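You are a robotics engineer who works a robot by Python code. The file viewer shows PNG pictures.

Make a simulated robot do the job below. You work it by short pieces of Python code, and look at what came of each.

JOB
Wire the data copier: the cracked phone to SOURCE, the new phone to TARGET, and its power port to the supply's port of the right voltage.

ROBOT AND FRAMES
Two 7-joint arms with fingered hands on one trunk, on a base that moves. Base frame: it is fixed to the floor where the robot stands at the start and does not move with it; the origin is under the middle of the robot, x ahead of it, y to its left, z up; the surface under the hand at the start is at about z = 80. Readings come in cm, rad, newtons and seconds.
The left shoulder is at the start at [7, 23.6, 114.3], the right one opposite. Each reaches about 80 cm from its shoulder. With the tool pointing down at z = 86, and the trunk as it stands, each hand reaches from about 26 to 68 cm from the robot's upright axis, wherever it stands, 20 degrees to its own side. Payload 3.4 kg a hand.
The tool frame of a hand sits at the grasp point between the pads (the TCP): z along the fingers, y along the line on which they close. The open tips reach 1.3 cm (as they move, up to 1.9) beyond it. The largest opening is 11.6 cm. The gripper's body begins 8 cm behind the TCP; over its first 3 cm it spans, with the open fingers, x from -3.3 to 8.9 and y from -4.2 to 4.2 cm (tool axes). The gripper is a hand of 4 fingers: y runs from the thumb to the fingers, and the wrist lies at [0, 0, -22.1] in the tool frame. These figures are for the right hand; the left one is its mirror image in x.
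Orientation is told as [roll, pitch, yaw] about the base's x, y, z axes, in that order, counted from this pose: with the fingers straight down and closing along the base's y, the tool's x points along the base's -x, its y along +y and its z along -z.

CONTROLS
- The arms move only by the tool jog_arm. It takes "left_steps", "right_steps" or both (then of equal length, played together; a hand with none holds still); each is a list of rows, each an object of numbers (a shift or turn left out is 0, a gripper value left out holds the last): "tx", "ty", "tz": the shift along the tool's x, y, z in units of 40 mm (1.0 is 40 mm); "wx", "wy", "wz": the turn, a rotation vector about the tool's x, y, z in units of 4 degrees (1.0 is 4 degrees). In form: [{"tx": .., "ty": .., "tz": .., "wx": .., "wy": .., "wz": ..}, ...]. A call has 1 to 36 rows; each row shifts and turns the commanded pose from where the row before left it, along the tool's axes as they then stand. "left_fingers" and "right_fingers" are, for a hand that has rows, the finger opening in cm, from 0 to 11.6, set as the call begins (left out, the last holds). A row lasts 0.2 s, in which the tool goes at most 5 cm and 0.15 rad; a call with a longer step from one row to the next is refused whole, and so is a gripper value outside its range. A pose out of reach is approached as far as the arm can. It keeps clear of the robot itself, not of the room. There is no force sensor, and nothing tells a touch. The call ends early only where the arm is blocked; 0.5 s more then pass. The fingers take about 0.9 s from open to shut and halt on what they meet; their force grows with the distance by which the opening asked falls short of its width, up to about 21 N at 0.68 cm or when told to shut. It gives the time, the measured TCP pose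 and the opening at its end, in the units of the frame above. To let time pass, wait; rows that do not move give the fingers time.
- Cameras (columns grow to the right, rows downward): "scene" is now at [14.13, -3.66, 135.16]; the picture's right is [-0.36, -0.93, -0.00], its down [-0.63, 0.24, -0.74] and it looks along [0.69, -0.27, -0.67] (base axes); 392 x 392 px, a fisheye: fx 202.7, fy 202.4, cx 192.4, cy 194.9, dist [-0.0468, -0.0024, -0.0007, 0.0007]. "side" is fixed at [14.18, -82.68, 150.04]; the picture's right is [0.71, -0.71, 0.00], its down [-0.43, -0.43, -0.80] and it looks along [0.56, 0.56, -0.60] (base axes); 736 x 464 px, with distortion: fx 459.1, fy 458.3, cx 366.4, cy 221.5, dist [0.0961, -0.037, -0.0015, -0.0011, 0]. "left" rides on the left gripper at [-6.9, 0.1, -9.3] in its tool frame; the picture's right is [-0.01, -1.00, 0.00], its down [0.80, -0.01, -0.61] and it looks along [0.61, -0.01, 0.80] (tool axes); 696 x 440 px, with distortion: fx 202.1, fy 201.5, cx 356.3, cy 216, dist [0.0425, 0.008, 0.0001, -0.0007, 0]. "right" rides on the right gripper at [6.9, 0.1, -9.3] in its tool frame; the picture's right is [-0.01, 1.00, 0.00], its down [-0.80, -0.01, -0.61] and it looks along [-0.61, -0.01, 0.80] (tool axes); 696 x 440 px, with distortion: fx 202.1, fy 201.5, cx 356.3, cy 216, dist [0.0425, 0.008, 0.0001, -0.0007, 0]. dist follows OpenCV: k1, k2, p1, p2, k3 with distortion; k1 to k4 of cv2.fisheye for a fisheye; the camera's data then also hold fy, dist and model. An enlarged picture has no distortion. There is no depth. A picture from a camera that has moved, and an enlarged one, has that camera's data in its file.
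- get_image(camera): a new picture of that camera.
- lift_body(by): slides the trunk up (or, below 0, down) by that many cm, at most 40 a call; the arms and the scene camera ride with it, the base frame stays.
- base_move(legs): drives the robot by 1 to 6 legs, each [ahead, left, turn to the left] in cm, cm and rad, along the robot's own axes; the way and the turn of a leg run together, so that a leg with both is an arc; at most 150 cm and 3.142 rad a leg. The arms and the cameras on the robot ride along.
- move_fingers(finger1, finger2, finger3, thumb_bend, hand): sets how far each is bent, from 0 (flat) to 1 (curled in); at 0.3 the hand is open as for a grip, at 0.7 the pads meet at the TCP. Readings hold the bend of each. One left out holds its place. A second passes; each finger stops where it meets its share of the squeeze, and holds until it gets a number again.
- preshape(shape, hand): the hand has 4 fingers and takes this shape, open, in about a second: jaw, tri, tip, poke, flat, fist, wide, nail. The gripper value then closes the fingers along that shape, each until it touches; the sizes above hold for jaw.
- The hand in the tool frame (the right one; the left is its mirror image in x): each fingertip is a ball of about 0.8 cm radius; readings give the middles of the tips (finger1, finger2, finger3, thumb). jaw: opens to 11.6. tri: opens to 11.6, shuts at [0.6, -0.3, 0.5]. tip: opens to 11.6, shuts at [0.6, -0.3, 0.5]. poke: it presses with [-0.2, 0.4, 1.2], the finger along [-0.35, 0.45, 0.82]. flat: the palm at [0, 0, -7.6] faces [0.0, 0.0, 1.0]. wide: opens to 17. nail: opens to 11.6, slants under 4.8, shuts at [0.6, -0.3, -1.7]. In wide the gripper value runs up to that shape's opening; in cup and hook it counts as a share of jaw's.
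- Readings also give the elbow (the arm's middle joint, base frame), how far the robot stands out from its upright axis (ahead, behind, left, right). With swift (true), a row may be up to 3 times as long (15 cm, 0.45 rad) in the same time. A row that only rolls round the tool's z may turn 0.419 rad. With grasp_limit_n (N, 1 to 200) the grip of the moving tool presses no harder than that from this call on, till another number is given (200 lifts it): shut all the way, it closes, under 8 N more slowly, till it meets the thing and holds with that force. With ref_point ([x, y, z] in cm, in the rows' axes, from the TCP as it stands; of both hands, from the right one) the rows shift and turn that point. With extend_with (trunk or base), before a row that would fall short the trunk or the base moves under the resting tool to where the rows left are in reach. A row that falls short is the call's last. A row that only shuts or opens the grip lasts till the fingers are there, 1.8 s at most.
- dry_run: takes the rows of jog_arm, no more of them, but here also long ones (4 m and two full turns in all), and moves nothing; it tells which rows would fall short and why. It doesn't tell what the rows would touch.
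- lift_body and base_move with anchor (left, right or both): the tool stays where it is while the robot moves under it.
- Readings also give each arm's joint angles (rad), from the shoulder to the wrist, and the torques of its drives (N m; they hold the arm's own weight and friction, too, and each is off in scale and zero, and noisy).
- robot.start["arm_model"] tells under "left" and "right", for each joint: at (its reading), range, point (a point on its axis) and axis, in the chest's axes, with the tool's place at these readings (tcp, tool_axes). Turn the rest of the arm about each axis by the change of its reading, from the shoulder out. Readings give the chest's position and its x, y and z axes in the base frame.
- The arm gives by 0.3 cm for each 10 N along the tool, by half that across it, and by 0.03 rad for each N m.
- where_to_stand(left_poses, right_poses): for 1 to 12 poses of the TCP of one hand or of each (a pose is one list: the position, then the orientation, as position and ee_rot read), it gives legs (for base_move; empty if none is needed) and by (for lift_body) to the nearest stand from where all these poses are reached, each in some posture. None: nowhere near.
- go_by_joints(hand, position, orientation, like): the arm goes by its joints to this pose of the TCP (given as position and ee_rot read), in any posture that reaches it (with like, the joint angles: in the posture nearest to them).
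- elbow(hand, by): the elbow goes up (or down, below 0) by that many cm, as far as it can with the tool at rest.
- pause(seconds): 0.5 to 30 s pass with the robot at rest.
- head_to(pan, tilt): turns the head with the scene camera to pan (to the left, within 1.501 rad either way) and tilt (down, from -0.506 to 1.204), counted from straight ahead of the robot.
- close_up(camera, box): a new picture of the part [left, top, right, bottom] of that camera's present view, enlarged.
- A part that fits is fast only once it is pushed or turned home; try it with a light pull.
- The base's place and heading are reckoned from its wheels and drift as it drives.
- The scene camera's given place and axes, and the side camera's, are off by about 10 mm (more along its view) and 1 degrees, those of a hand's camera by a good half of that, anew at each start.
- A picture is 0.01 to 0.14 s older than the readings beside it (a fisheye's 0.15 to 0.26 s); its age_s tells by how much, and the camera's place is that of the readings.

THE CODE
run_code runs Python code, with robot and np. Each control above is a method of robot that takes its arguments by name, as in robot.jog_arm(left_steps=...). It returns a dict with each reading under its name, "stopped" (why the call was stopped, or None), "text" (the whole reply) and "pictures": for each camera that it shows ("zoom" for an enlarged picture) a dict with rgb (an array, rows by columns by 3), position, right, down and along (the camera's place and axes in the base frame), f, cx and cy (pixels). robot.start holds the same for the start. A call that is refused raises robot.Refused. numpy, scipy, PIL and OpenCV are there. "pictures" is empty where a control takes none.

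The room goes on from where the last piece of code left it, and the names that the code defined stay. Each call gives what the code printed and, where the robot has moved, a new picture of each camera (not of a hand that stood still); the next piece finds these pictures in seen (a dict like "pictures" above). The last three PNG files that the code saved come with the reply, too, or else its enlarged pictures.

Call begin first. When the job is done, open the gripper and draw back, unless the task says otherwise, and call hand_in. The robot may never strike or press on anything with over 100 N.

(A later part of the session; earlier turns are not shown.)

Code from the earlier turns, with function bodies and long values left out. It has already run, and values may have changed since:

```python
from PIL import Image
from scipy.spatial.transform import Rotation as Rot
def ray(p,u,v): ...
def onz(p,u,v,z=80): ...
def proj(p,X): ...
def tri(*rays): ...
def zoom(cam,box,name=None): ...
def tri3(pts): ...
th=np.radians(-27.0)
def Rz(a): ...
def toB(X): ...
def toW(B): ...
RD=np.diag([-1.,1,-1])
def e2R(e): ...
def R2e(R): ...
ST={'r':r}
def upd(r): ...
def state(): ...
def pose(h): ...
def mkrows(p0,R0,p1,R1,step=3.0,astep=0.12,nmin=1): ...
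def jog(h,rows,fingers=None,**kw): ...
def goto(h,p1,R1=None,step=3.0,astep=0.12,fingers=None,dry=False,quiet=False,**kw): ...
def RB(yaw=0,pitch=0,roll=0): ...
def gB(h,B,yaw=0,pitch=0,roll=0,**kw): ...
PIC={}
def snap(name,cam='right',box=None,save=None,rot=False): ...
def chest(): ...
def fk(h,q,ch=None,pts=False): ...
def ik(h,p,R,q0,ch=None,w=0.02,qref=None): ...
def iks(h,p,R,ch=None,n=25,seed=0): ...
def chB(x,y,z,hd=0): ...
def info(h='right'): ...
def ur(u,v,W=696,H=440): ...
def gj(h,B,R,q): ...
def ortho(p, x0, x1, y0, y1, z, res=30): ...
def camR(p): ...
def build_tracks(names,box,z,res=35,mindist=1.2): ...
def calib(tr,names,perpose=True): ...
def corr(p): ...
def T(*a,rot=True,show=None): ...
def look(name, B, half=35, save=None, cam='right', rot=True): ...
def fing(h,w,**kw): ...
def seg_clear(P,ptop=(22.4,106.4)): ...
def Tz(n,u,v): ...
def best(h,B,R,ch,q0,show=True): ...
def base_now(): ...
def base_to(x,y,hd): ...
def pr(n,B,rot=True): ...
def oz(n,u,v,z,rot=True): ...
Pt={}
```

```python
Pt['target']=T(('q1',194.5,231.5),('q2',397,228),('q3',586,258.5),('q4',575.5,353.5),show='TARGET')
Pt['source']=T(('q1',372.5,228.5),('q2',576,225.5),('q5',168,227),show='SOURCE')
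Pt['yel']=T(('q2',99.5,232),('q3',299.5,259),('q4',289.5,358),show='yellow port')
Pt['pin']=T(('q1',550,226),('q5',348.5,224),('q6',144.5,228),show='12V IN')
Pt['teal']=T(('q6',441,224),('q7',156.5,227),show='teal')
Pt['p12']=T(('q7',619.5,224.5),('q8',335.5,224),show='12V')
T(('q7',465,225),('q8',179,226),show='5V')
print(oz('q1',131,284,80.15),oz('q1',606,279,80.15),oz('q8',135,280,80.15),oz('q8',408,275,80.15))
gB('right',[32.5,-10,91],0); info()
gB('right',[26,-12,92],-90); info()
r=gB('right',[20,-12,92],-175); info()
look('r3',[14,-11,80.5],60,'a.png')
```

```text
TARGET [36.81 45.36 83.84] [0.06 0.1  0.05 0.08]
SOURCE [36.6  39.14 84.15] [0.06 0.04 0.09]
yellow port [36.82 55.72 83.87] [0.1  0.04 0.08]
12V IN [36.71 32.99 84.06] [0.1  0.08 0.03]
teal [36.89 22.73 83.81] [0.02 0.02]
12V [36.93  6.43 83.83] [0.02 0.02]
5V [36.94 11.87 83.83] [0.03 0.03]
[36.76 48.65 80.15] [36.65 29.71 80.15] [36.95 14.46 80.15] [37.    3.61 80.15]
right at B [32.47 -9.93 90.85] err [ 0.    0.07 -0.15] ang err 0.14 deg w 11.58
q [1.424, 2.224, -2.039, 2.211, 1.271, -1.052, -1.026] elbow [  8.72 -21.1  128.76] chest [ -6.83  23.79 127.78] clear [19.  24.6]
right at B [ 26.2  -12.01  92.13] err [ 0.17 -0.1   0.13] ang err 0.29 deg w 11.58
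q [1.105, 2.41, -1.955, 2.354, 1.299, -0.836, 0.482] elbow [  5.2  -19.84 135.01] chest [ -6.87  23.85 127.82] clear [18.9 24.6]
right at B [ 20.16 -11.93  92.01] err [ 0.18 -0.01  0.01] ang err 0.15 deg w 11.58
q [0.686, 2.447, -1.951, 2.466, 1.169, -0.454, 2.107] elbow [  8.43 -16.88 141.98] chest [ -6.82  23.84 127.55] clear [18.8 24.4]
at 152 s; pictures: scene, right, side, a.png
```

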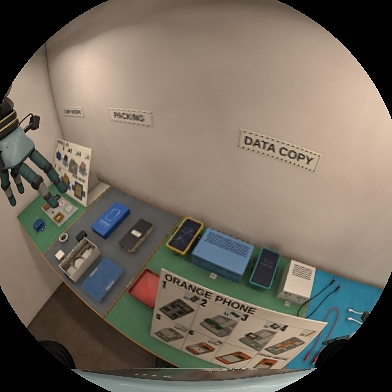

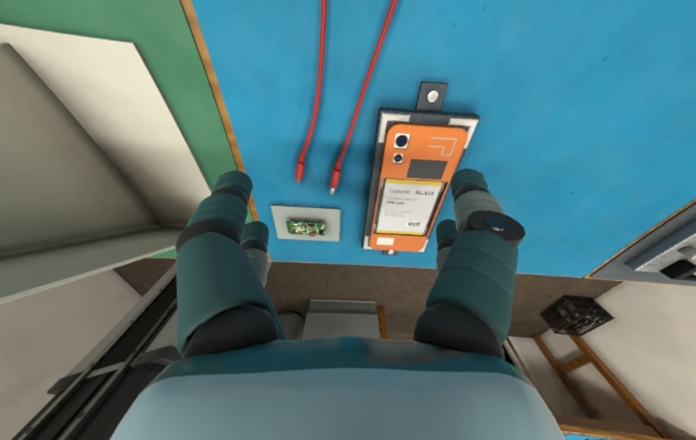

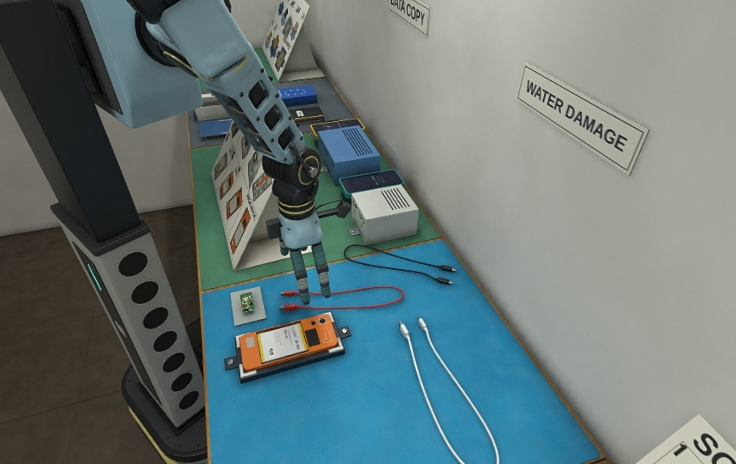

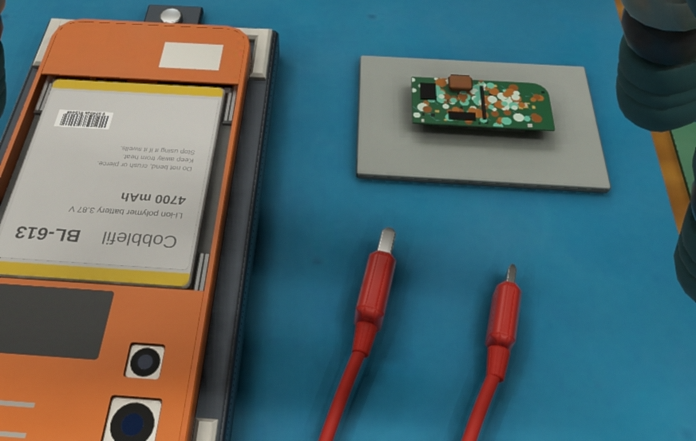

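```python
for n,a,b in [('rear+',(427,219),(335,300)),('rear-',(445,219),(343,321)),('taper+',(429,243),(289,310)),('taper-',(447,243),(297,332)),('nosetop',(438.5,252),(282.5,324)),('nosebot',(437,280),(287,356)),('relief',(428,129),(514,275)),('bodyrear',(432,149),(455,270)),('bodyfront',(436,208),(350,291))]:
    T(('w1',*a),('w2',*b),show='A '+n)
for n,a,b in [('rear',(376.5,206),(278,137)),('nosetop',(374,258),(244,145)),('nosebot',(384,293),(248,169)),('bodyrear',(382,70),(376,109)),('bodyfront',(377,190),(288,125)),('relief',(386,17),(429,110))]:
    T(('w1b',*a),('w2',*b),show='C '+n)
for uv in [(388,230),(380,258),(369,312)]: print(oz('r3',*uv,81.7))
for uv in [(508,285),(499,337)]: print(oz('r3',*uv,81.3))
for uv in [(279,30),(262,140),(225,430)]: print('fixture',oz('r3',*uv,81.2))
for uv in [(352,380),(330,430)]: print('cable',oz('r3',*uv,80.8))
```

```text
A rear+ [ 36.05 -21.44  81.31] [0.04 0.04]
A rear- [ 35.64 -21.49  81.27] [0.07 0.07]
A taper+ [ 36.   -20.66  81.4 ] [0.01 0.01]
A taper- [ 35.59 -20.72  81.33] [0.04 0.04]
A nosetop [ 35.8  -20.5   81.28] [0.04 0.04]
A nosebot [ 35.78 -20.51  80.04] [0. 0.]
A relief [ 36.   -24.57  81.04] [0.08 0.08]
A bodyrear [ 35.97 -23.44  81.62] [0.13 0.13]
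A bodyfront [ 35.92 -21.63  81.61] [0.15 0.15]
C rear [ 39.81 -20.97  80.94] [0.02 0.02]
C nosetop [ 39.79 -20.3   80.87] [0.02 0.02]
C nosebot [ 39.76 -20.3   80.1 ] [0. 0.]
C bodyrear [ 39.92 -22.9   81.12] [0.07 0.07]
C bodyfront [ 39.85 -21.15  81.11] [0.1 0.1]
C relief [ 39.98 -24.01  80.77] [0.04 0.04]
[15.   -9.79 81.7 ]
[ 16.02 -10.03  81.7 ]
[ 17.84 -10.34  81.7 ]
[16.44 -6.09 81.3 ]
[18.15 -6.51 81.3 ]
fixture [  5.74 -14.11  81.2 ]
fixture [ 11.33 -14.2   81.2 ]
fixture [ 21.36 -14.15  81.2 ]
cable [ 19.57 -10.73  80.8 ]
cable [ 21.03 -11.29  80.8 ]
at 152 s; pictures: none, as the robot has not moved
```

```python
from PIL import ImageDraw
def tipsB(h='right'):
    p,R=pose(h); return toB(np.array(ST['r'][h+'_fingertips'])@R.T+p)
def draw(n,save,pts=(),lines=(),tips=False,rot=True,scale=1):
    p=corr(PIC[n]);im=Image.fromarray(p['rgb'][::-1,::-1] if rot else p['rgb']).copy()
    if scale!=1: im=im.resize((im.width*scale,im.height*scale),Image.BICUBIC)
    d=ImageDraw.Draw(im)
    f=lambda B:(pr(n,B,rot)+.5)*scale-.5
    for B in pts:
        u,v=f(B); d.line([u-5,v,u+5,v],fill=(255,255,0));d.line([u,v-5,u,v+5],fill=(255,255,0))
    for a,b in lines:
        d.line([*f(a),*f(b)],fill=(0,255,0))
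    if tips:
        for B in tipsB(tips if isinstance(tips,str) else 'right'):
            c=toW(B);v=c-p['position'];v/=np.linalg.norm(v);a=np.cross(v,[1,0,0]);a/=np.linalg.norm(a);b=np.cross(v,a)
            P=[tuple(f(toB(c+0.8*(np.cos(t)*a+np.sin(t)*b)))) for t in np.linspace(0,2*np.pi,40)]
            d.line(P,fill=(255,0,255))
    if save: im.save(save)
    return im
def hd(a): return np.array([np.cos(np.radians(a)),np.sin(np.radians(a)),0])
fing('right',1.6)
gB('right',[21,-9,90],-90); gB('right',[19.15,-6.75,86],-14); info()
state()
look('r4',[17.5,-6.3,81],60)
draw('r4','a.png',pts=[[17.3,-6.3,81.2]],tips=True)
```

```text
tip w 1.74 bend [0.65, 0.65, 0.65, 0.64] tips [[1.91, 1.51, 0.4], [-1.92, 1.55, 0.38], [-1.89, -1.58, 0.38], [1.91, -1.49, 0.41]]
right at B [20.75 -8.92 89.87] err [-0.19  0.18 -0.13] ang err 0.46 deg w 1.73
right at B [19.19 -7.01 86.09] err [-0.08 -0.25  0.09] ang err 0.23 deg w 1.73
q [0.082, 2.026, -1.587, 2.456, 0.159, -0.435, 0.593] elbow [ 22.06 -16.8  137.16] chest [ -6.77  23.84 127.55] clear [12.4 24.4]
at 161 s; pictures: scene, right, side, a.png
```

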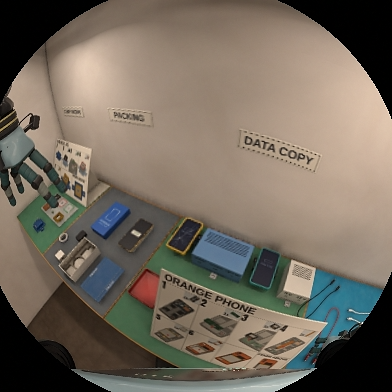

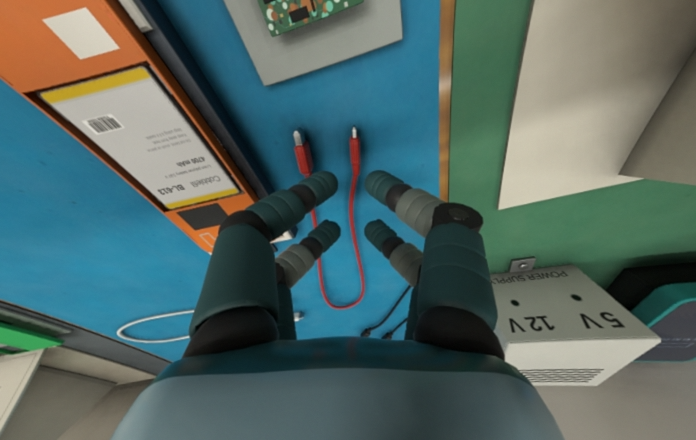

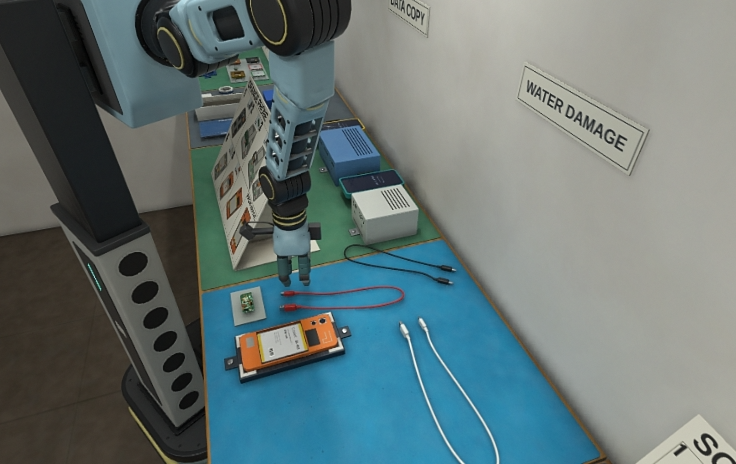

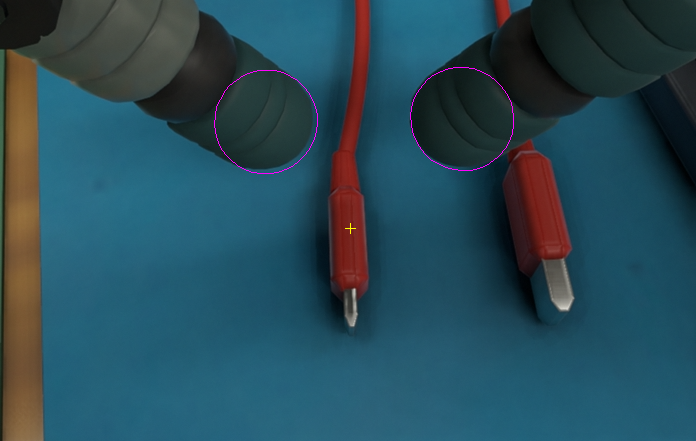

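```python
T(('r3',511.5,265),('r4',352,327),show='C nose top')
T(('r3',388.5,229),('r4',566,310),show='A nose top')
a=oz('r4',349,280,81.15);b=oz('r4',345,195,81.15);print(a,b,np.degrees(np.arctan2(*(a-b)[[1,0]])))
c=(a+b)/2; lat=hd(-14+90)
fing('right',2.2)
def fine(h,B,yaw=0,pitch=0,roll=0,tol=0.06,n=2,**kw):
    gB(h,B,yaw,pitch,roll,quiet=True,**kw)
    for i in range(n):
        p,R=pose(h)
        if np.linalg.norm(toB(p)-B)<tol and np.linalg.norm(Rot.from_matrix(RB(yaw,pitch,roll).T@R).as_rotvec())<0.005: break
        gB(h,B,yaw,pitch,roll,quiet=True,**kw)
    p,R=pose(h); print(h,'at',toB(p),'err',toB(p)-B,'ang',np.degrees(Rot.from_matrix(R@RB(yaw,pitch,roll).T).as_rotvec()@Rz(th)),ST['r']['stopped'])
st=c+1.9*hd(-14)+0.3*lat; st[2]=83.5
fine('right',st,-14)
st[2]=81.95
fine('right',st,-14,step=0.8)
print(tipsB())
look('r5',[17.5,-6.3,81],60,'a.png')
gB('right',st+1.3*lat,-14,step=0.25)
look('r6',[17.5,-6.3,81],60,'b.png')
```

```text
C nose top [15.53 -5.84 80.94] [0.02 0.02]
A nose top [14.71 -9.78 81.32] [0.04 0.04]
[16.33 -6.01 81.15] [18.03 -6.39 81.15] 167.6258367139226
tip w 2.36 bend [0.63, 0.63, 0.63, 0.62] tips [[1.91, 1.9, 0.4], [-1.85, 1.83, 0.3], [-1.91, -1.92, 0.34], [1.9, -1.97, 0.4]]
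right at [19.24 -6.29 83.56] err [0.15 0.08 0.06] ang [-0.11 -0.44 -0.2 ] None
right at [19.09 -6.27 82.02] err [-0.01  0.1   0.07] ang [ 0.18  0.01 -0.08] None
[[17.7  -3.96 81.63]
 [21.33 -4.94 81.72]
 [20.47 -8.59 81.67]
 [16.76 -7.72 81.62]]
right at B [19.43 -5.17 81.91] err [-0.02 -0.07 -0.04] ang err 0.19 deg w 2.41
at 167 s; pictures: scene, right, side, a.png, b.png
```

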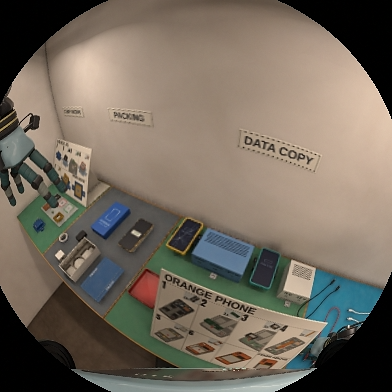

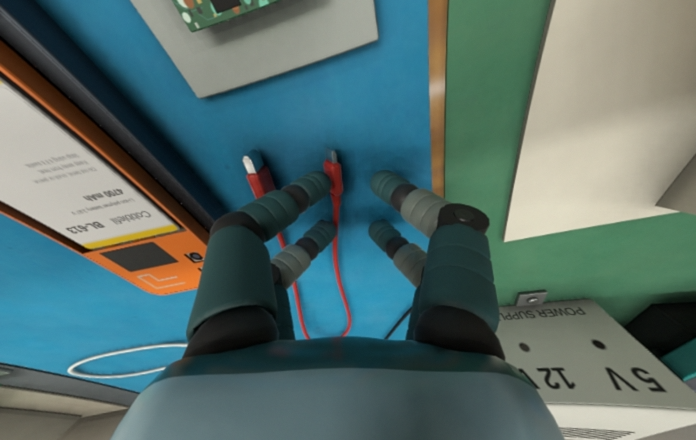

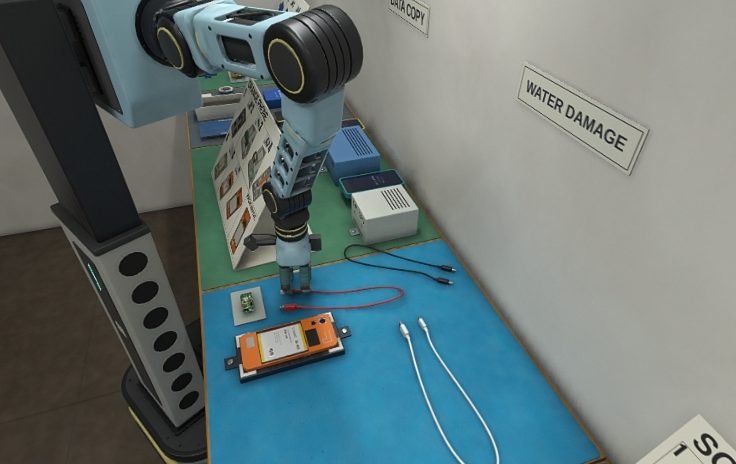

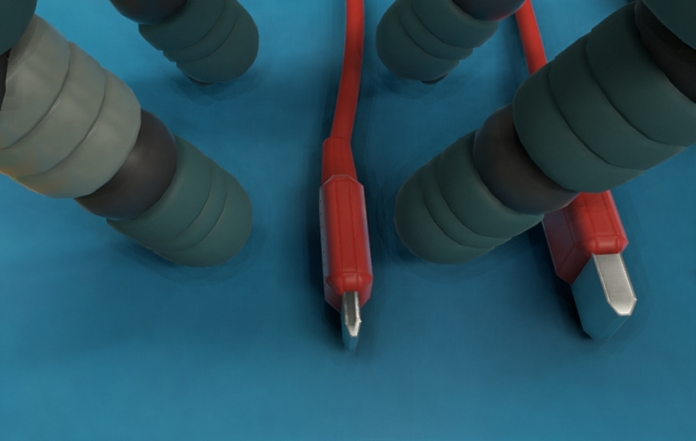

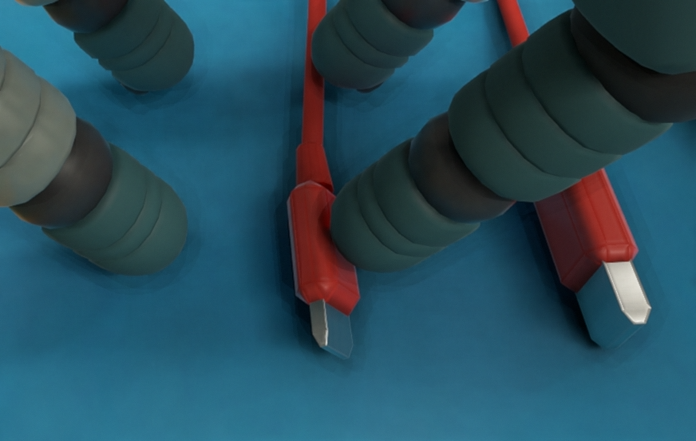

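```python
p=toB(pose('right')[0])
gB('right',p+0.7*lat+[0,0,-0.15],-14,step=0.2)
look('r7',[17.5,-6.3,81],60,'a.png')
p=toB(pose('right')[0])
robot.pause(seconds=1.0)
gB('right',p+[0,0,2.5],-14,step=0.4)
state()
look('r8',[17.5,-6.3,81],60,'b.png')
```

```text
right at B [19.63 -4.5  81.92] err [ 0.03 -0.02  0.16] ang err 0.47 deg w 2.24
right at B [19.61 -4.58 84.38] err [-0.06 -0.06 -0.04] ang err 0.42 deg w 2.28
at 171 s; pictures: scene, right, side, a.png, b.png
```

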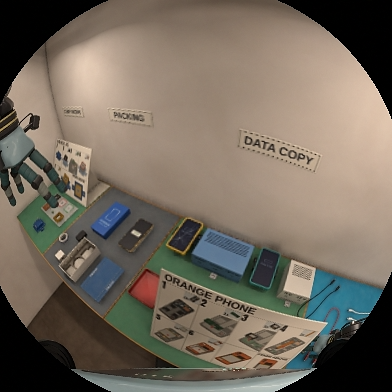

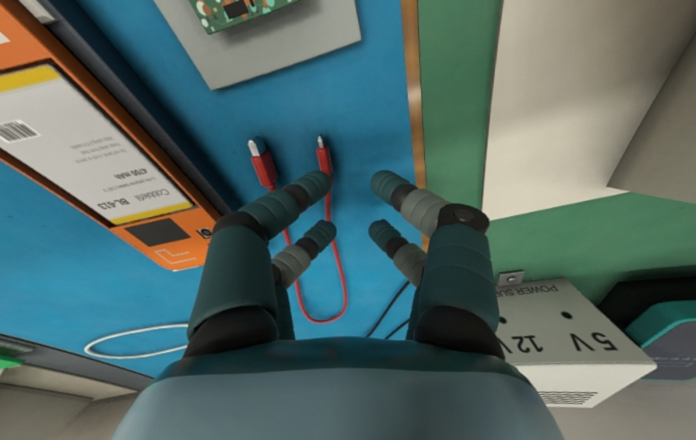

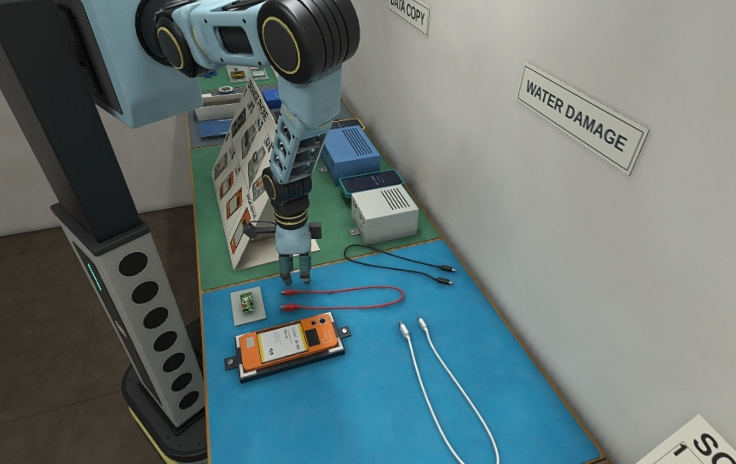

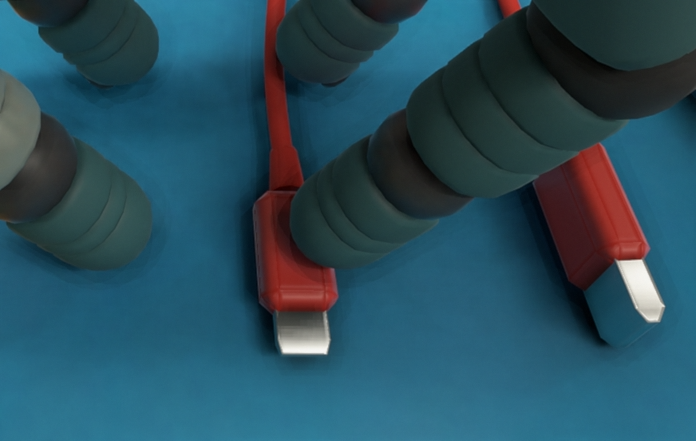

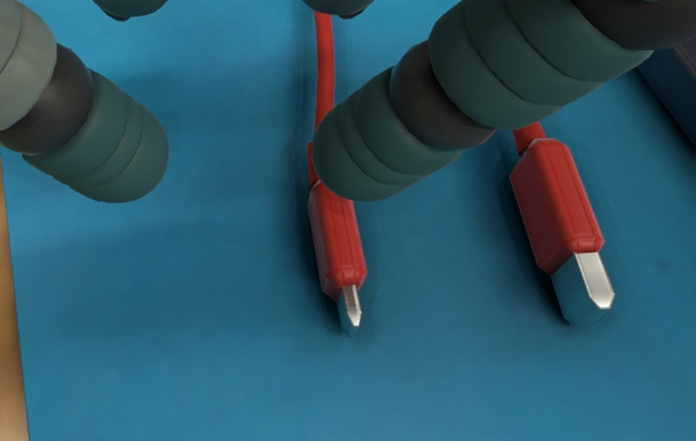

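```python
a=oz('r4',550,245,81.55);b=oz('r4',530,162,81.55);print(a,b,np.degrees(np.arctan2(*(a-b)[[1,0]])))
cA=(a+b)/2; yA=-11; lat=hd(yA+90)
fing('right',7.0)
# -Y finger (thumb) ball centre 1.55 cm on the -Y side of the plug's centre
ty=abs(ST['r']['right_fingertips'][3][1])
st=cA+1.9*hd(yA)+(ty-1.6)*lat; st[2]=85
fine('right',st,yA)
st[2]=82.3
fine('right',st,yA,step=0.8)
print(tipsB())
look('r9',[17,-8,81],75,'a.png')
gB('right',st+1.4*lat,yA,step=0.25)
gB('right',st+2.3*lat+[0,0,-0.2],yA,step=0.25)
look('r10',[17,-8,81],75,'b.png')
robot.pause(seconds=1.0)
p=toB(pose('right')[0])
gB('right',p+[0,0,2.5],yA,step=0.4)
state()
look('r11',[17,-8,81],75,'c.png')
```

```text
[15.85 -9.96 81.55] [ 17.57 -10.28  81.55] 169.29276107083678
tip w 6.89 bend [0.46, 0.46, 0.46, 0.46] tips [[1.84, 4.31, 0.5], [-1.84, 4.15, 0.37], [-1.88, -4.32, 0.38], [1.81, -4.29, 0.48]]
right at [19.15 -7.89 85.07] err [ 0.06 -0.05  0.07] ang [-0.18  0.27  0.01] None
right at [19.13 -7.73 82.37] err [0.05 0.11 0.07] ang [-0.02 -0.11 -0.1 ] None
[[ 18.16  -3.14  81.87]
 [ 21.78  -3.91  81.98]
 [ 20.15 -12.33  81.99]
 [ 16.53 -11.59  81.89]]
right at B [19.29 -6.51 82.14] err [-0.08 -0.01 -0.16] ang err 0.53 deg w 6.95
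right at B [19.63 -5.64 82.25] err [ 0.07 -0.1   0.15] ang err 0.21 deg w 6.95
right at B [19.82 -5.55 84.7 ] err [ 0.21  0.   -0.05] ang err 0.21 deg w 6.95
at 182 s; pictures: scene, right, side, a.png, b.png, c.png
```

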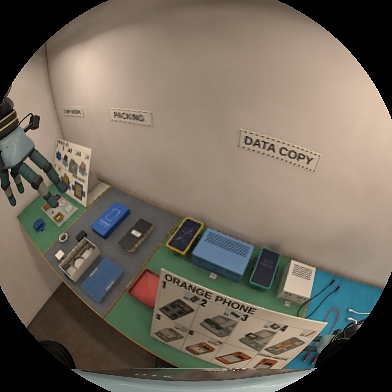

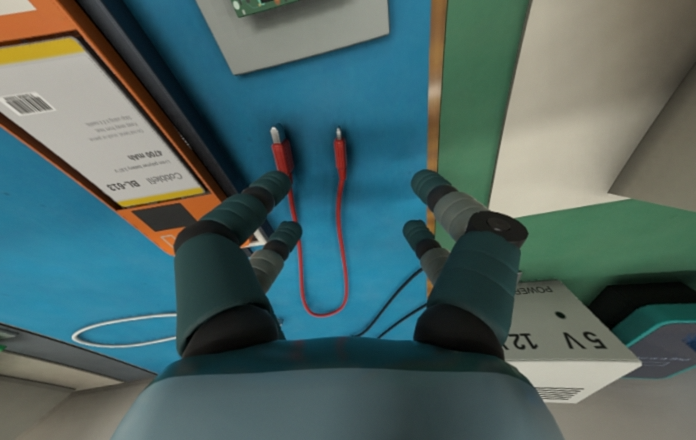

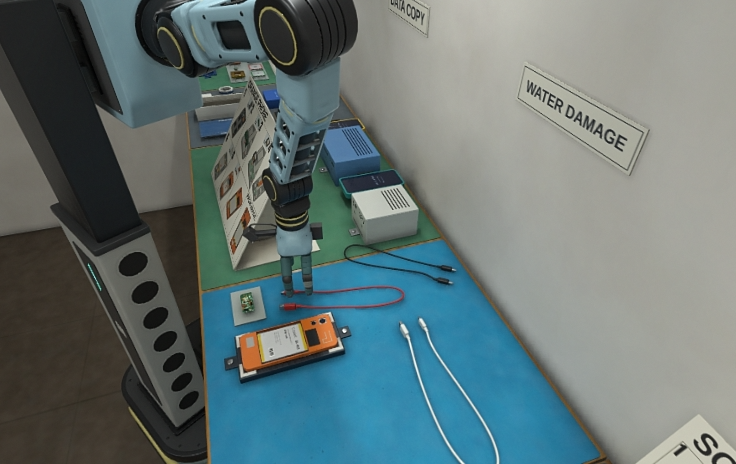

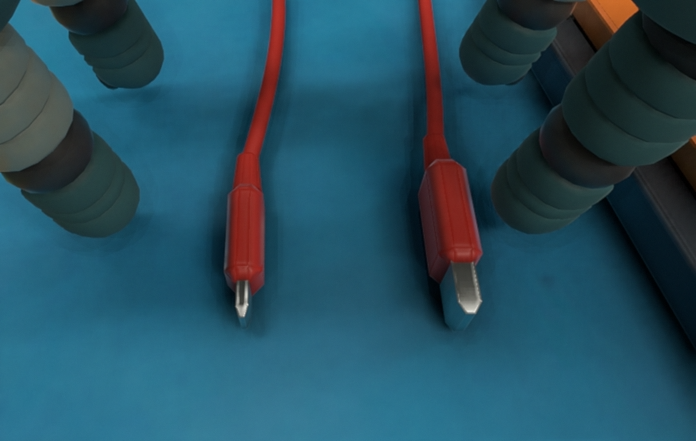

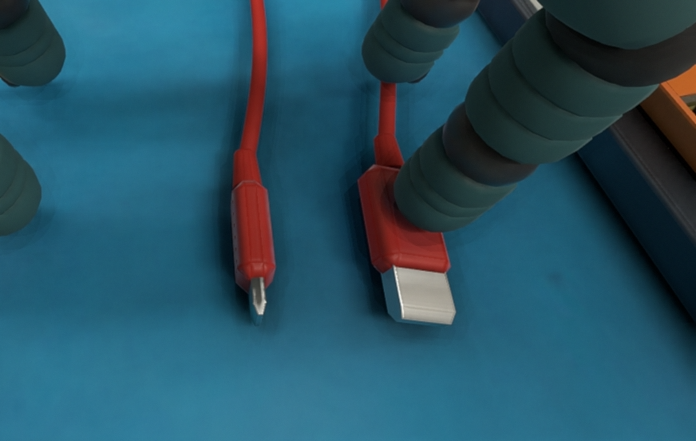

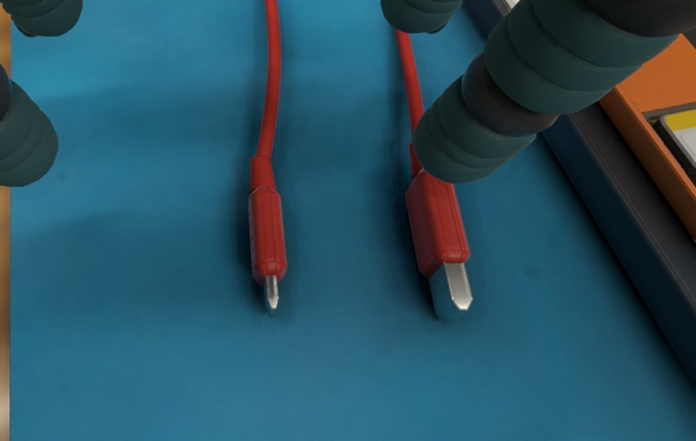

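```python
gB('right',[19.5,-7,88],-11)
gB('right',[19.5,-7,88],78); gB('right',[19.3,-6.6,87],167); info()
def mf(h='right',**k):
    r=upd(robot.move_fingers(hand=h,**k)); print(r[h+'_bend'],r[h+'_fingertips']); return r
for b in (0.6,0.7,0.75,0.8,0.85):
    mf(finger1=0.45,finger2=0.6,finger3=0.6,thumb_bend=b)
snap('_',save='a.png',rot=True)
for b in (0.75,0.8,0.85):
    mf(finger1=b,finger2=0.6,finger3=0.6,thumb_bend=0.45)
snap('_',save='b.png',rot=True)
```

```text
right at B [19.49 -6.87 88.05] err [0.05 0.12 0.05] ang err 0.21 deg w 6.95
right at B [19.3  -7.13 88.15] err [-0.24 -0.03  0.15] ang err 0.21 deg w 6.95
right at B [19.37 -6.6  86.88] err [ 0.06 -0.03 -0.12] ang err 0.46 deg w 6.95
q [-0.852, 2.248, -0.897, 2.48, -0.569, -0.539, -1.496] elbow [ 32.6   -7.52 136.73] chest [ -6.69  23.92 127.59] clear [12.3 24.2]
[0.45, 0.59, 0.59, 0.6] [[1.87, 4.38, 0.51], [-1.96, 2.45, 0.53], [-1.93, -2.29, 0.48], [1.89, -2.31, 0.56]]
[0.45, 0.6, 0.6, 0.7] [[1.87, 4.38, 0.51], [-1.88, 2.26, 0.48], [-1.93, -2.29, 0.48], [1.91, -0.8, 0.4]]
[0.45, 0.6, 0.6, 0.75] [[1.87, 4.38, 0.51], [-1.88, 2.26, 0.48], [-1.93, -2.29, 0.48], [1.87, -0.1, 0.1]]
[0.45, 0.6, 0.6, 0.81] [[1.87, 4.38, 0.51], [-1.88, 2.26, 0.48], [-1.93, -2.29, 0.48], [1.84, 0.51, -0.2]]
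[0.45, 0.6, 0.6, 0.85] [[1.87, 4.38, 0.51], [-1.88, 2.26, 0.48], [-1.93, -2.29, 0.48], [1.86, 1.03, -0.62]]
[0.69, 0.6, 0.6, 0.44] [[1.94, 1.13, 0.21], [-1.88, 2.26, 0.48], [-1.93, -2.29, 0.48], [1.83, -4.36, 0.51]]
[0.8, 0.6, 0.6, 0.45] [[1.9, -0.62, -0.68], [-1.88, 2.26, 0.48], [-1.93, -2.29, 0.48], [1.84, -4.37, 0.43]]
[0.85, 0.6, 0.6, 0.45] [[1.92, -1.34, -1.46], [-1.88, 2.26, 0.48], [-1.93, -2.29, 0.48], [1.84, -4.37, 0.43]]
at 197 s; pictures: scene, right, side, a.png, b.png
```

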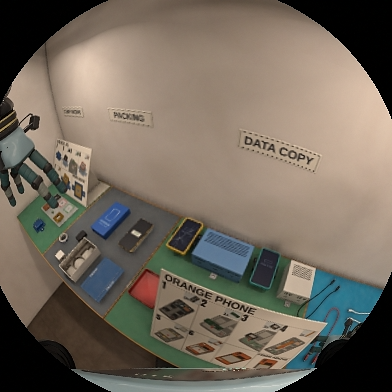

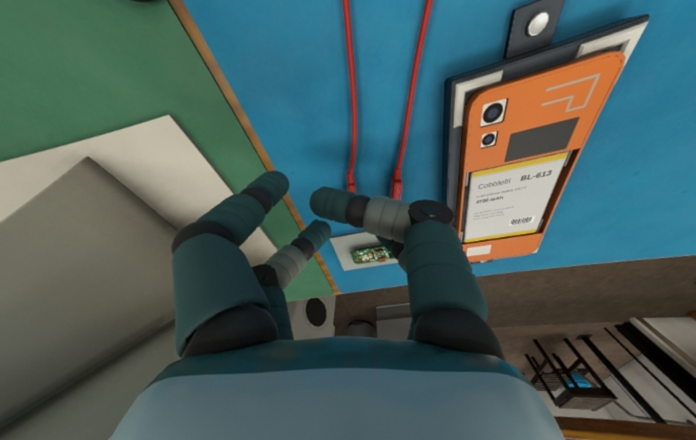

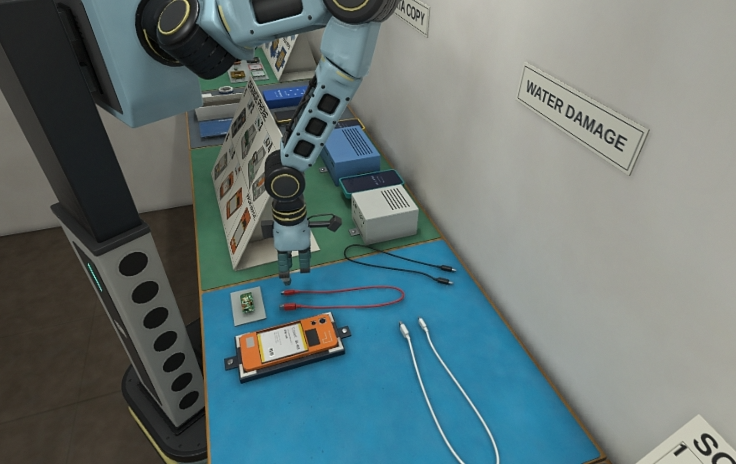

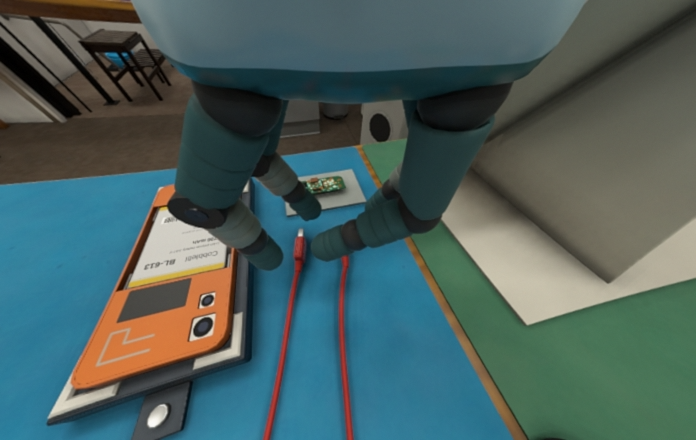

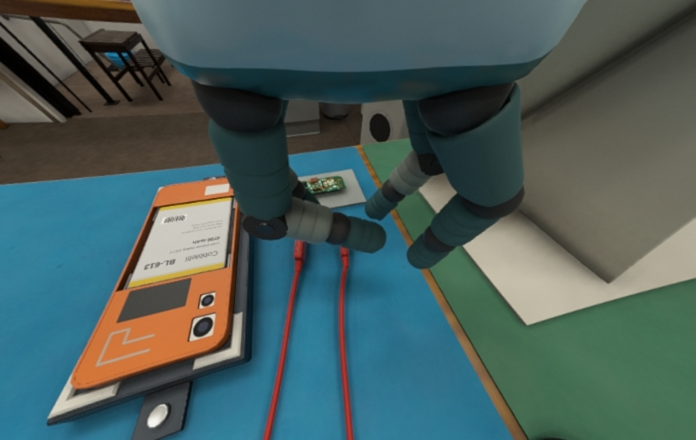

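```python
mf(finger1=0.6,finger2=0.66,finger3=0.6,thumb_bend=0.6)
gB('right',[19.3,-6.6,84.5],167)
state()
look('r12',[18.5,-6.4,80.5],45)
draw('r12','a.png',tips=True)
im,_=ortho(corr(PIC['r12']),14,24,-12,-2,80.4,60)
def grid(im,x0,x1,y0,y1,res,step=1):
    im=Image.fromarray(im);d=ImageDraw.Draw(im)
    for x in np.arange(np.ceil(x0),x1,step):
        v=(x1-x)*res; d.line([0,v,12,v],fill=(255,255,0));d.text((14,v-5),'%g'%x,fill=(255,255,0))
        for y in np.arange(np.ceil(y0),y1,step):
            u=(y1-y)*res; d.ellipse([u-1,v-1,u+1,v+1],fill=(255,255,0))
    for y in np.arange(np.ceil(y0),y1,step):
        u=(y1-y)*res; d.line([u,0,u,12],fill=(255,255,0));d.text((u-6,14),'%g'%y,fill=(255,255,0))
    return im
def top(n,x0,x1,y0,y1,z,res=60,save=None,step=1):
    im=grid(ortho(corr(PIC[n]),x0,x1,y0,y1,z,res)[0],x0,x1,y0,y1,res,step)
    if save: im.save(save)
    return im
top('r12',14,24,-12,-2,80.4,60,'b.png')
```

```text
[0.63, 0.66, 0.6, 0.6] [[1.92, 1.73, 0.24], [-1.95, 1.38, 0.45], [-1.93, -2.29, 0.48], [1.93, -2.28, 0.56]]
right at B [19.43 -6.86 84.5 ] err [-0.   -0.29  0.  ] ang err 0.32 deg w 3.01
at 200 s; pictures: scene, right, side, a.png, b.png
```

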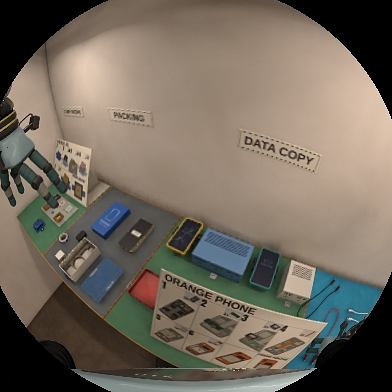

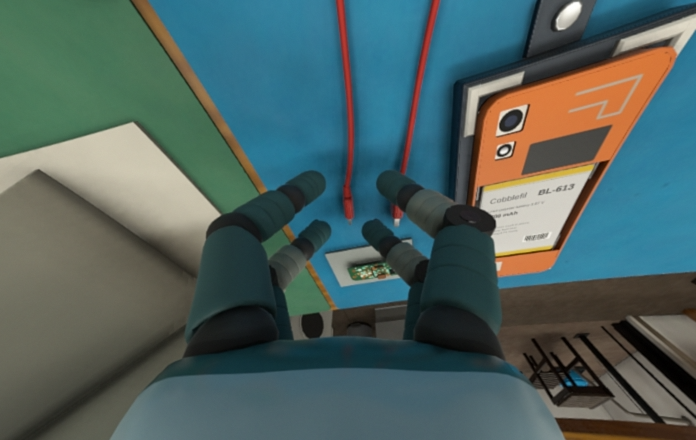

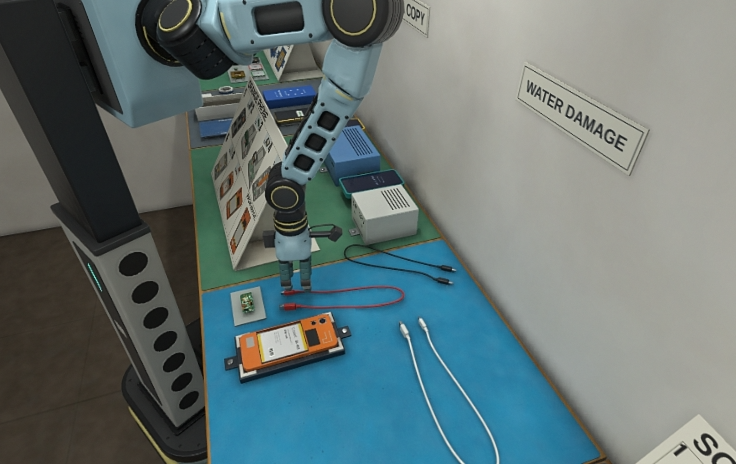

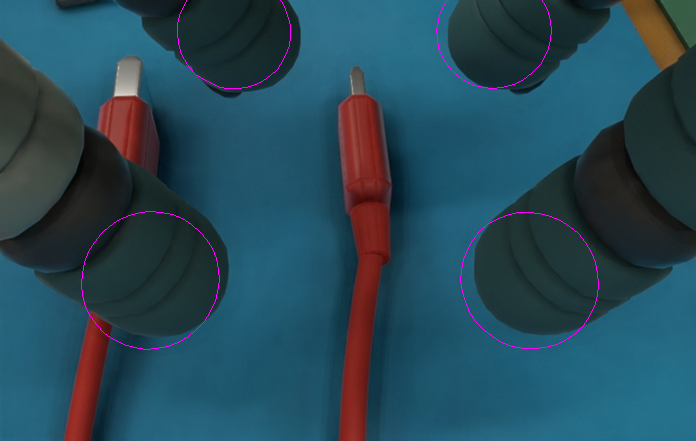

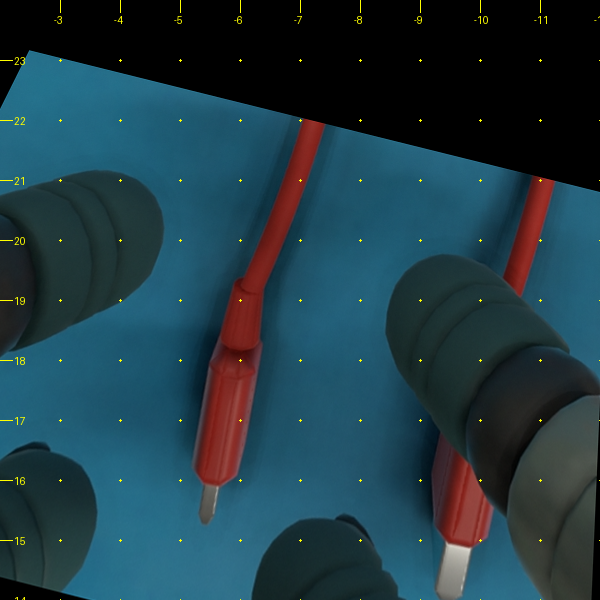

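```python
for n in ['c1','c5','r4','r8','r12','q1']:
    p=PIC[n]; print(n,p['tR'].T@(p['position']-p['tp']),np.degrees(Rot.from_matrix(p['tR'].T@camR(p)).as_rotvec()))
mf(finger1=0.6,finger2=0.66,finger3=0.6,thumb_bend=0.75)
def place(h,i,B,yaw=0,pitch=0,roll=0,**kw):
    # put tool point / fingertip i at bench point B
    t=np.array(ST['r'][h+'_fingertips'][i]) if np.isscalar(i) else np.array(i)
    R=RB(yaw,pitch,roll); fine(h,toB(toW(B)-R@t),yaw,pitch,roll,**kw)
Y=162
cab=np.array([21.2,-6.9,0])+0.12*hd(Y-90)
place('right',3,cab+[0,0,82.5],Y,-3)
place('right',3,cab+[0,0,81.5],Y,-3,step=0.4)
print(tipsB())
look('r13',[18.5,-6.4,80.5],45,'a.png')
for i in range(4):
    r=upd(robot.jog_arm(right_steps=[dict(tz=0.15/4)])); print(toB(r['right_position']),r['right_fingertips'],r['right_joint torques'])
look('r14',[18.5,-6.4,80.5],45,'b.png')
```

```text
c1 [ 6.98 -0.06 -9.18] [-29.23 -29.41  86.93]
c5 [ 6.85  0.03 -9.3 ] [-29.11 -29.41  86.96]
r4 [ 6.93  0.13 -9.24] [-29.25 -29.38  86.97]
r8 [ 6.7   0.01 -9.22] [-29.28 -29.3   86.94]
r12 [ 6.83 -0.11 -9.19] [-29.18 -29.37  86.99]
q1 [ 6.9  -0.01 -9.27] [-29.19 -29.38  87.06]
[0.6, 0.66, 0.6, 0.75] [[1.91, 2.19, 0.48], [-1.95, 1.38, 0.45], [-1.93, -2.29, 0.48], [1.86, -0.15, 0.17]]
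right at [19.33 -6.38 82.71] err [-0.1  -0.02 -0.06] ang [-0.3   0.01  0.12] None
right at [19.46 -6.23 81.8 ] err [0.03 0.12 0.03] ang [ 0.01  0.4  -0.23] None
[[20.56 -8.9  81.21]
 [17.16 -6.93 81.47]
 [18.32 -3.45 81.43]
 [21.26 -6.67 81.52]]
[19.52 -6.43 81.56] [[1.91, 2.19, 0.48], [-1.95, 1.38, 0.45], [-1.93, -2.29, 0.48], [1.86, -0.15, 0.17]] [1.48, 3.33, -1.03, 0.89, 0.12, -0.07, -0.1]
[19.41 -6.16 81.54] [[1.91, 2.19, 0.48], [-1.95, 1.38, 0.45], [-1.93, -2.29, 0.48], [1.86, -0.15, 0.17]] [2.12, 3.52, -1.68, 0.81, -0.01, 0.02, -0.06]
[19.54 -6.3  81.42] [[1.93, 2.18, 0.42], [-1.95, 1.38, 0.45], [-1.93, -2.29, 0.48], [1.86, -0.15, 0.17]] [1.2, 3.42, -0.7, 1.49, 0.06, 0.16, -0.1]
[19.55 -6.27 81.43] [[1.91, 2.25, 0.57], [-1.95, 1.38, 0.45], [-1.93, -2.29, 0.48], [1.86, -0.15, 0.17]] [1.15, 2.54, -0.63, 1.21, 0.03, 0.22, -0.1]
at 207 s; pictures: scene, right, side, a.png, b.png
```

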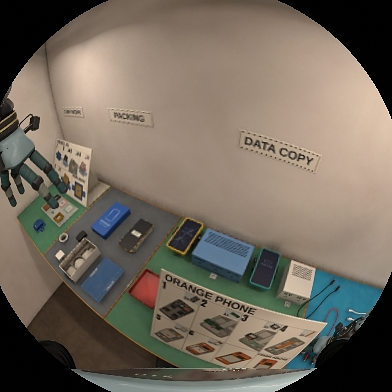

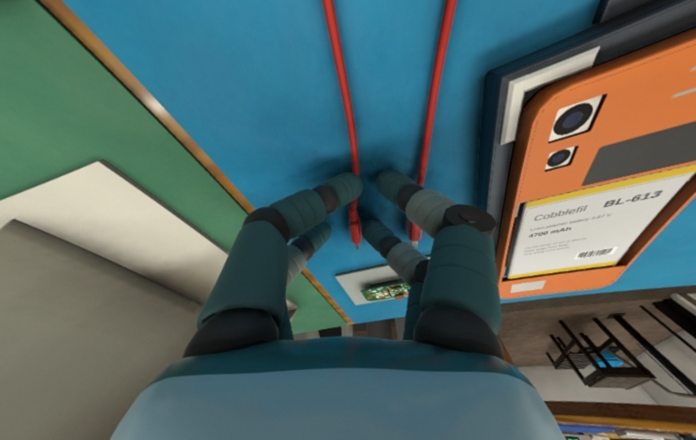

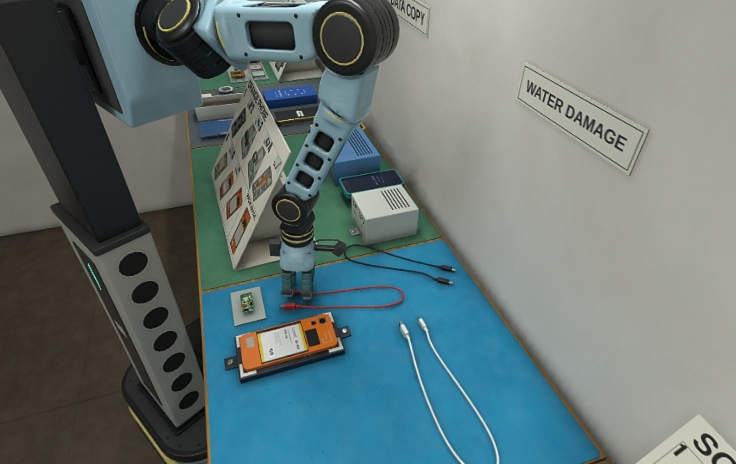

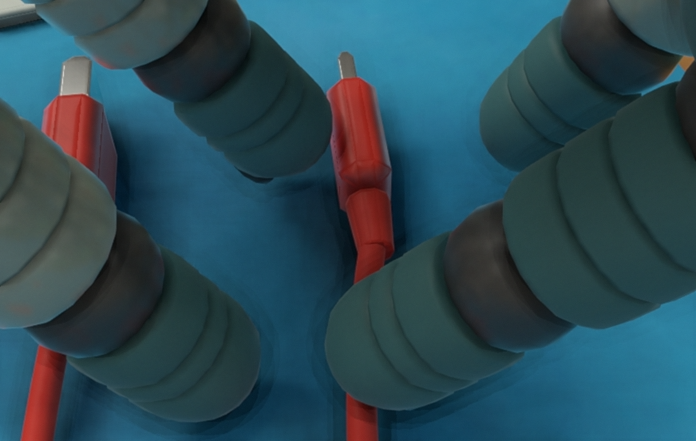

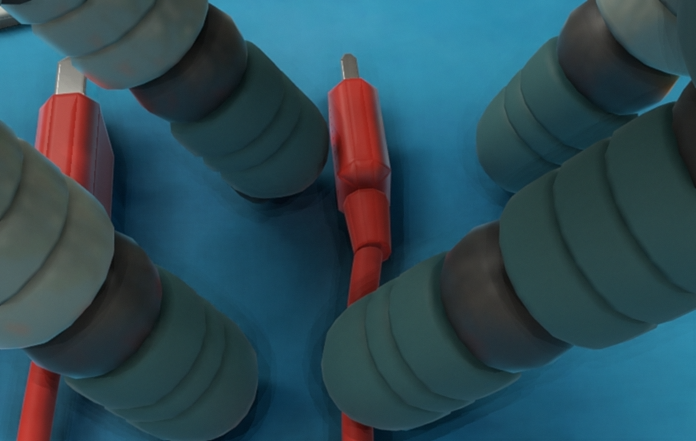

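```python
L=[p for n,p in PIC.items() if p.get('cam')=='right' and 'tp' in p and n!='side0']
ctp=np.mean([p['tR'].T@(p['position']-p['tp']) for p in L],0); ctR=Rot.from_matrix([p['tR'].T@camR(p) for p in L]).mean().as_matrix()
print(ctp,np.std([p['tR'].T@(p['position']-p['tp']) for p in L],0),len(L))
def rel(h,dB=(0,0,0),drot=(0,0,0),about=None,step=0.5,astep=0.05,show=True,**kw):
    # relative move: shift in bench axes, turn (deg, rotvec in bench axes) about a tool point
    p,R=pose(h); dR=Rot.from_rotvec(Rz(th)@np.radians(drot)).as_matrix()
    t=np.zeros(3) if about is None else np.array(about,float)
    p1=p+R@t-dR@R@t+Rz(th)@np.array(dB,float)
    r=jog(h,mkrows(p,R,p1,dR@R,step,astep),**kw)
    if show:
        p,R=pose(h); print(h,toB(p),'rpy',np.degrees(Rot.from_matrix(Rz(th).T@R@RD).as_euler('xyz')),'w',r[h+'_gripper_width'])
    return r
rel('right',[0,0,0.9])
mf(finger1=0.6,finger2=0.65,finger3=0.55,thumb_bend=0.6); mf(thumb_bend=0.71)
Y=166
cab=np.array([21.2,-6.9,0])+0.1*hd(Y-90)
place('right',3,cab+[0,0,81.7],Y,-1)
look('r15',[18.5,-6.4,80.5],45,'a.png')
for i in range(4): rel('right',[0,0,-0.17])
print(tipsB())
look('r16',[18.5,-6.4,80.5],45,'b.png')
rel('right',0.5*hd(Y-90),step=0.15)
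look('r17',[18.5,-6.4,80.5],45,'c.png')
```

```text
[ 6.86  0.05 -9.25] [0.1  0.08 0.08] 50
right [19.54 -6.41 82.11] rpy [  0.11  -3.55 161.7 ] w 0.99
[0.6, 0.65, 0.55, 0.6] [[1.89, 2.3, 0.56], [-1.83, 1.52, 0.52], [-1.94, -2.96, 0.51], [1.91, -2.18, 0.47]]
[0.6, 0.65, 0.55, 0.71] [[1.89, 2.3, 0.56], [-1.83, 1.52, 0.52], [-1.94, -2.96, 0.51], [1.94, -0.74, 0.45]]
right at [19.19 -7.01 82.3 ] err [0.02 0.04 0.12] ang [0.2 0.1 0.4] None
right [19.12 -7.15 81.92] rpy [ -0.17  -1.15 166.52] w 1.44
right [19.32 -6.99 81.83] rpy [ -0.17  -1.15 166.52] w 1.44
right [19.31 -6.92 81.55] rpy [ -0.17  -1.15 166.4 ] w 1.44
right [19.29 -7.03 81.62] rpy [ -0.17  -1.15 166.52] w 1.42
[[20.58 -9.7  81.02]
 [17.15 -8.07 81.13]
 [18.09 -3.69 81.16]
 [21.34 -6.76 81.13]]
right [19.44 -6.57 81.36] rpy [ -0.17  -1.15 166.52] w 1.43
at 215 s; pictures: scene, right, side, a.png, b.png, c.png
```

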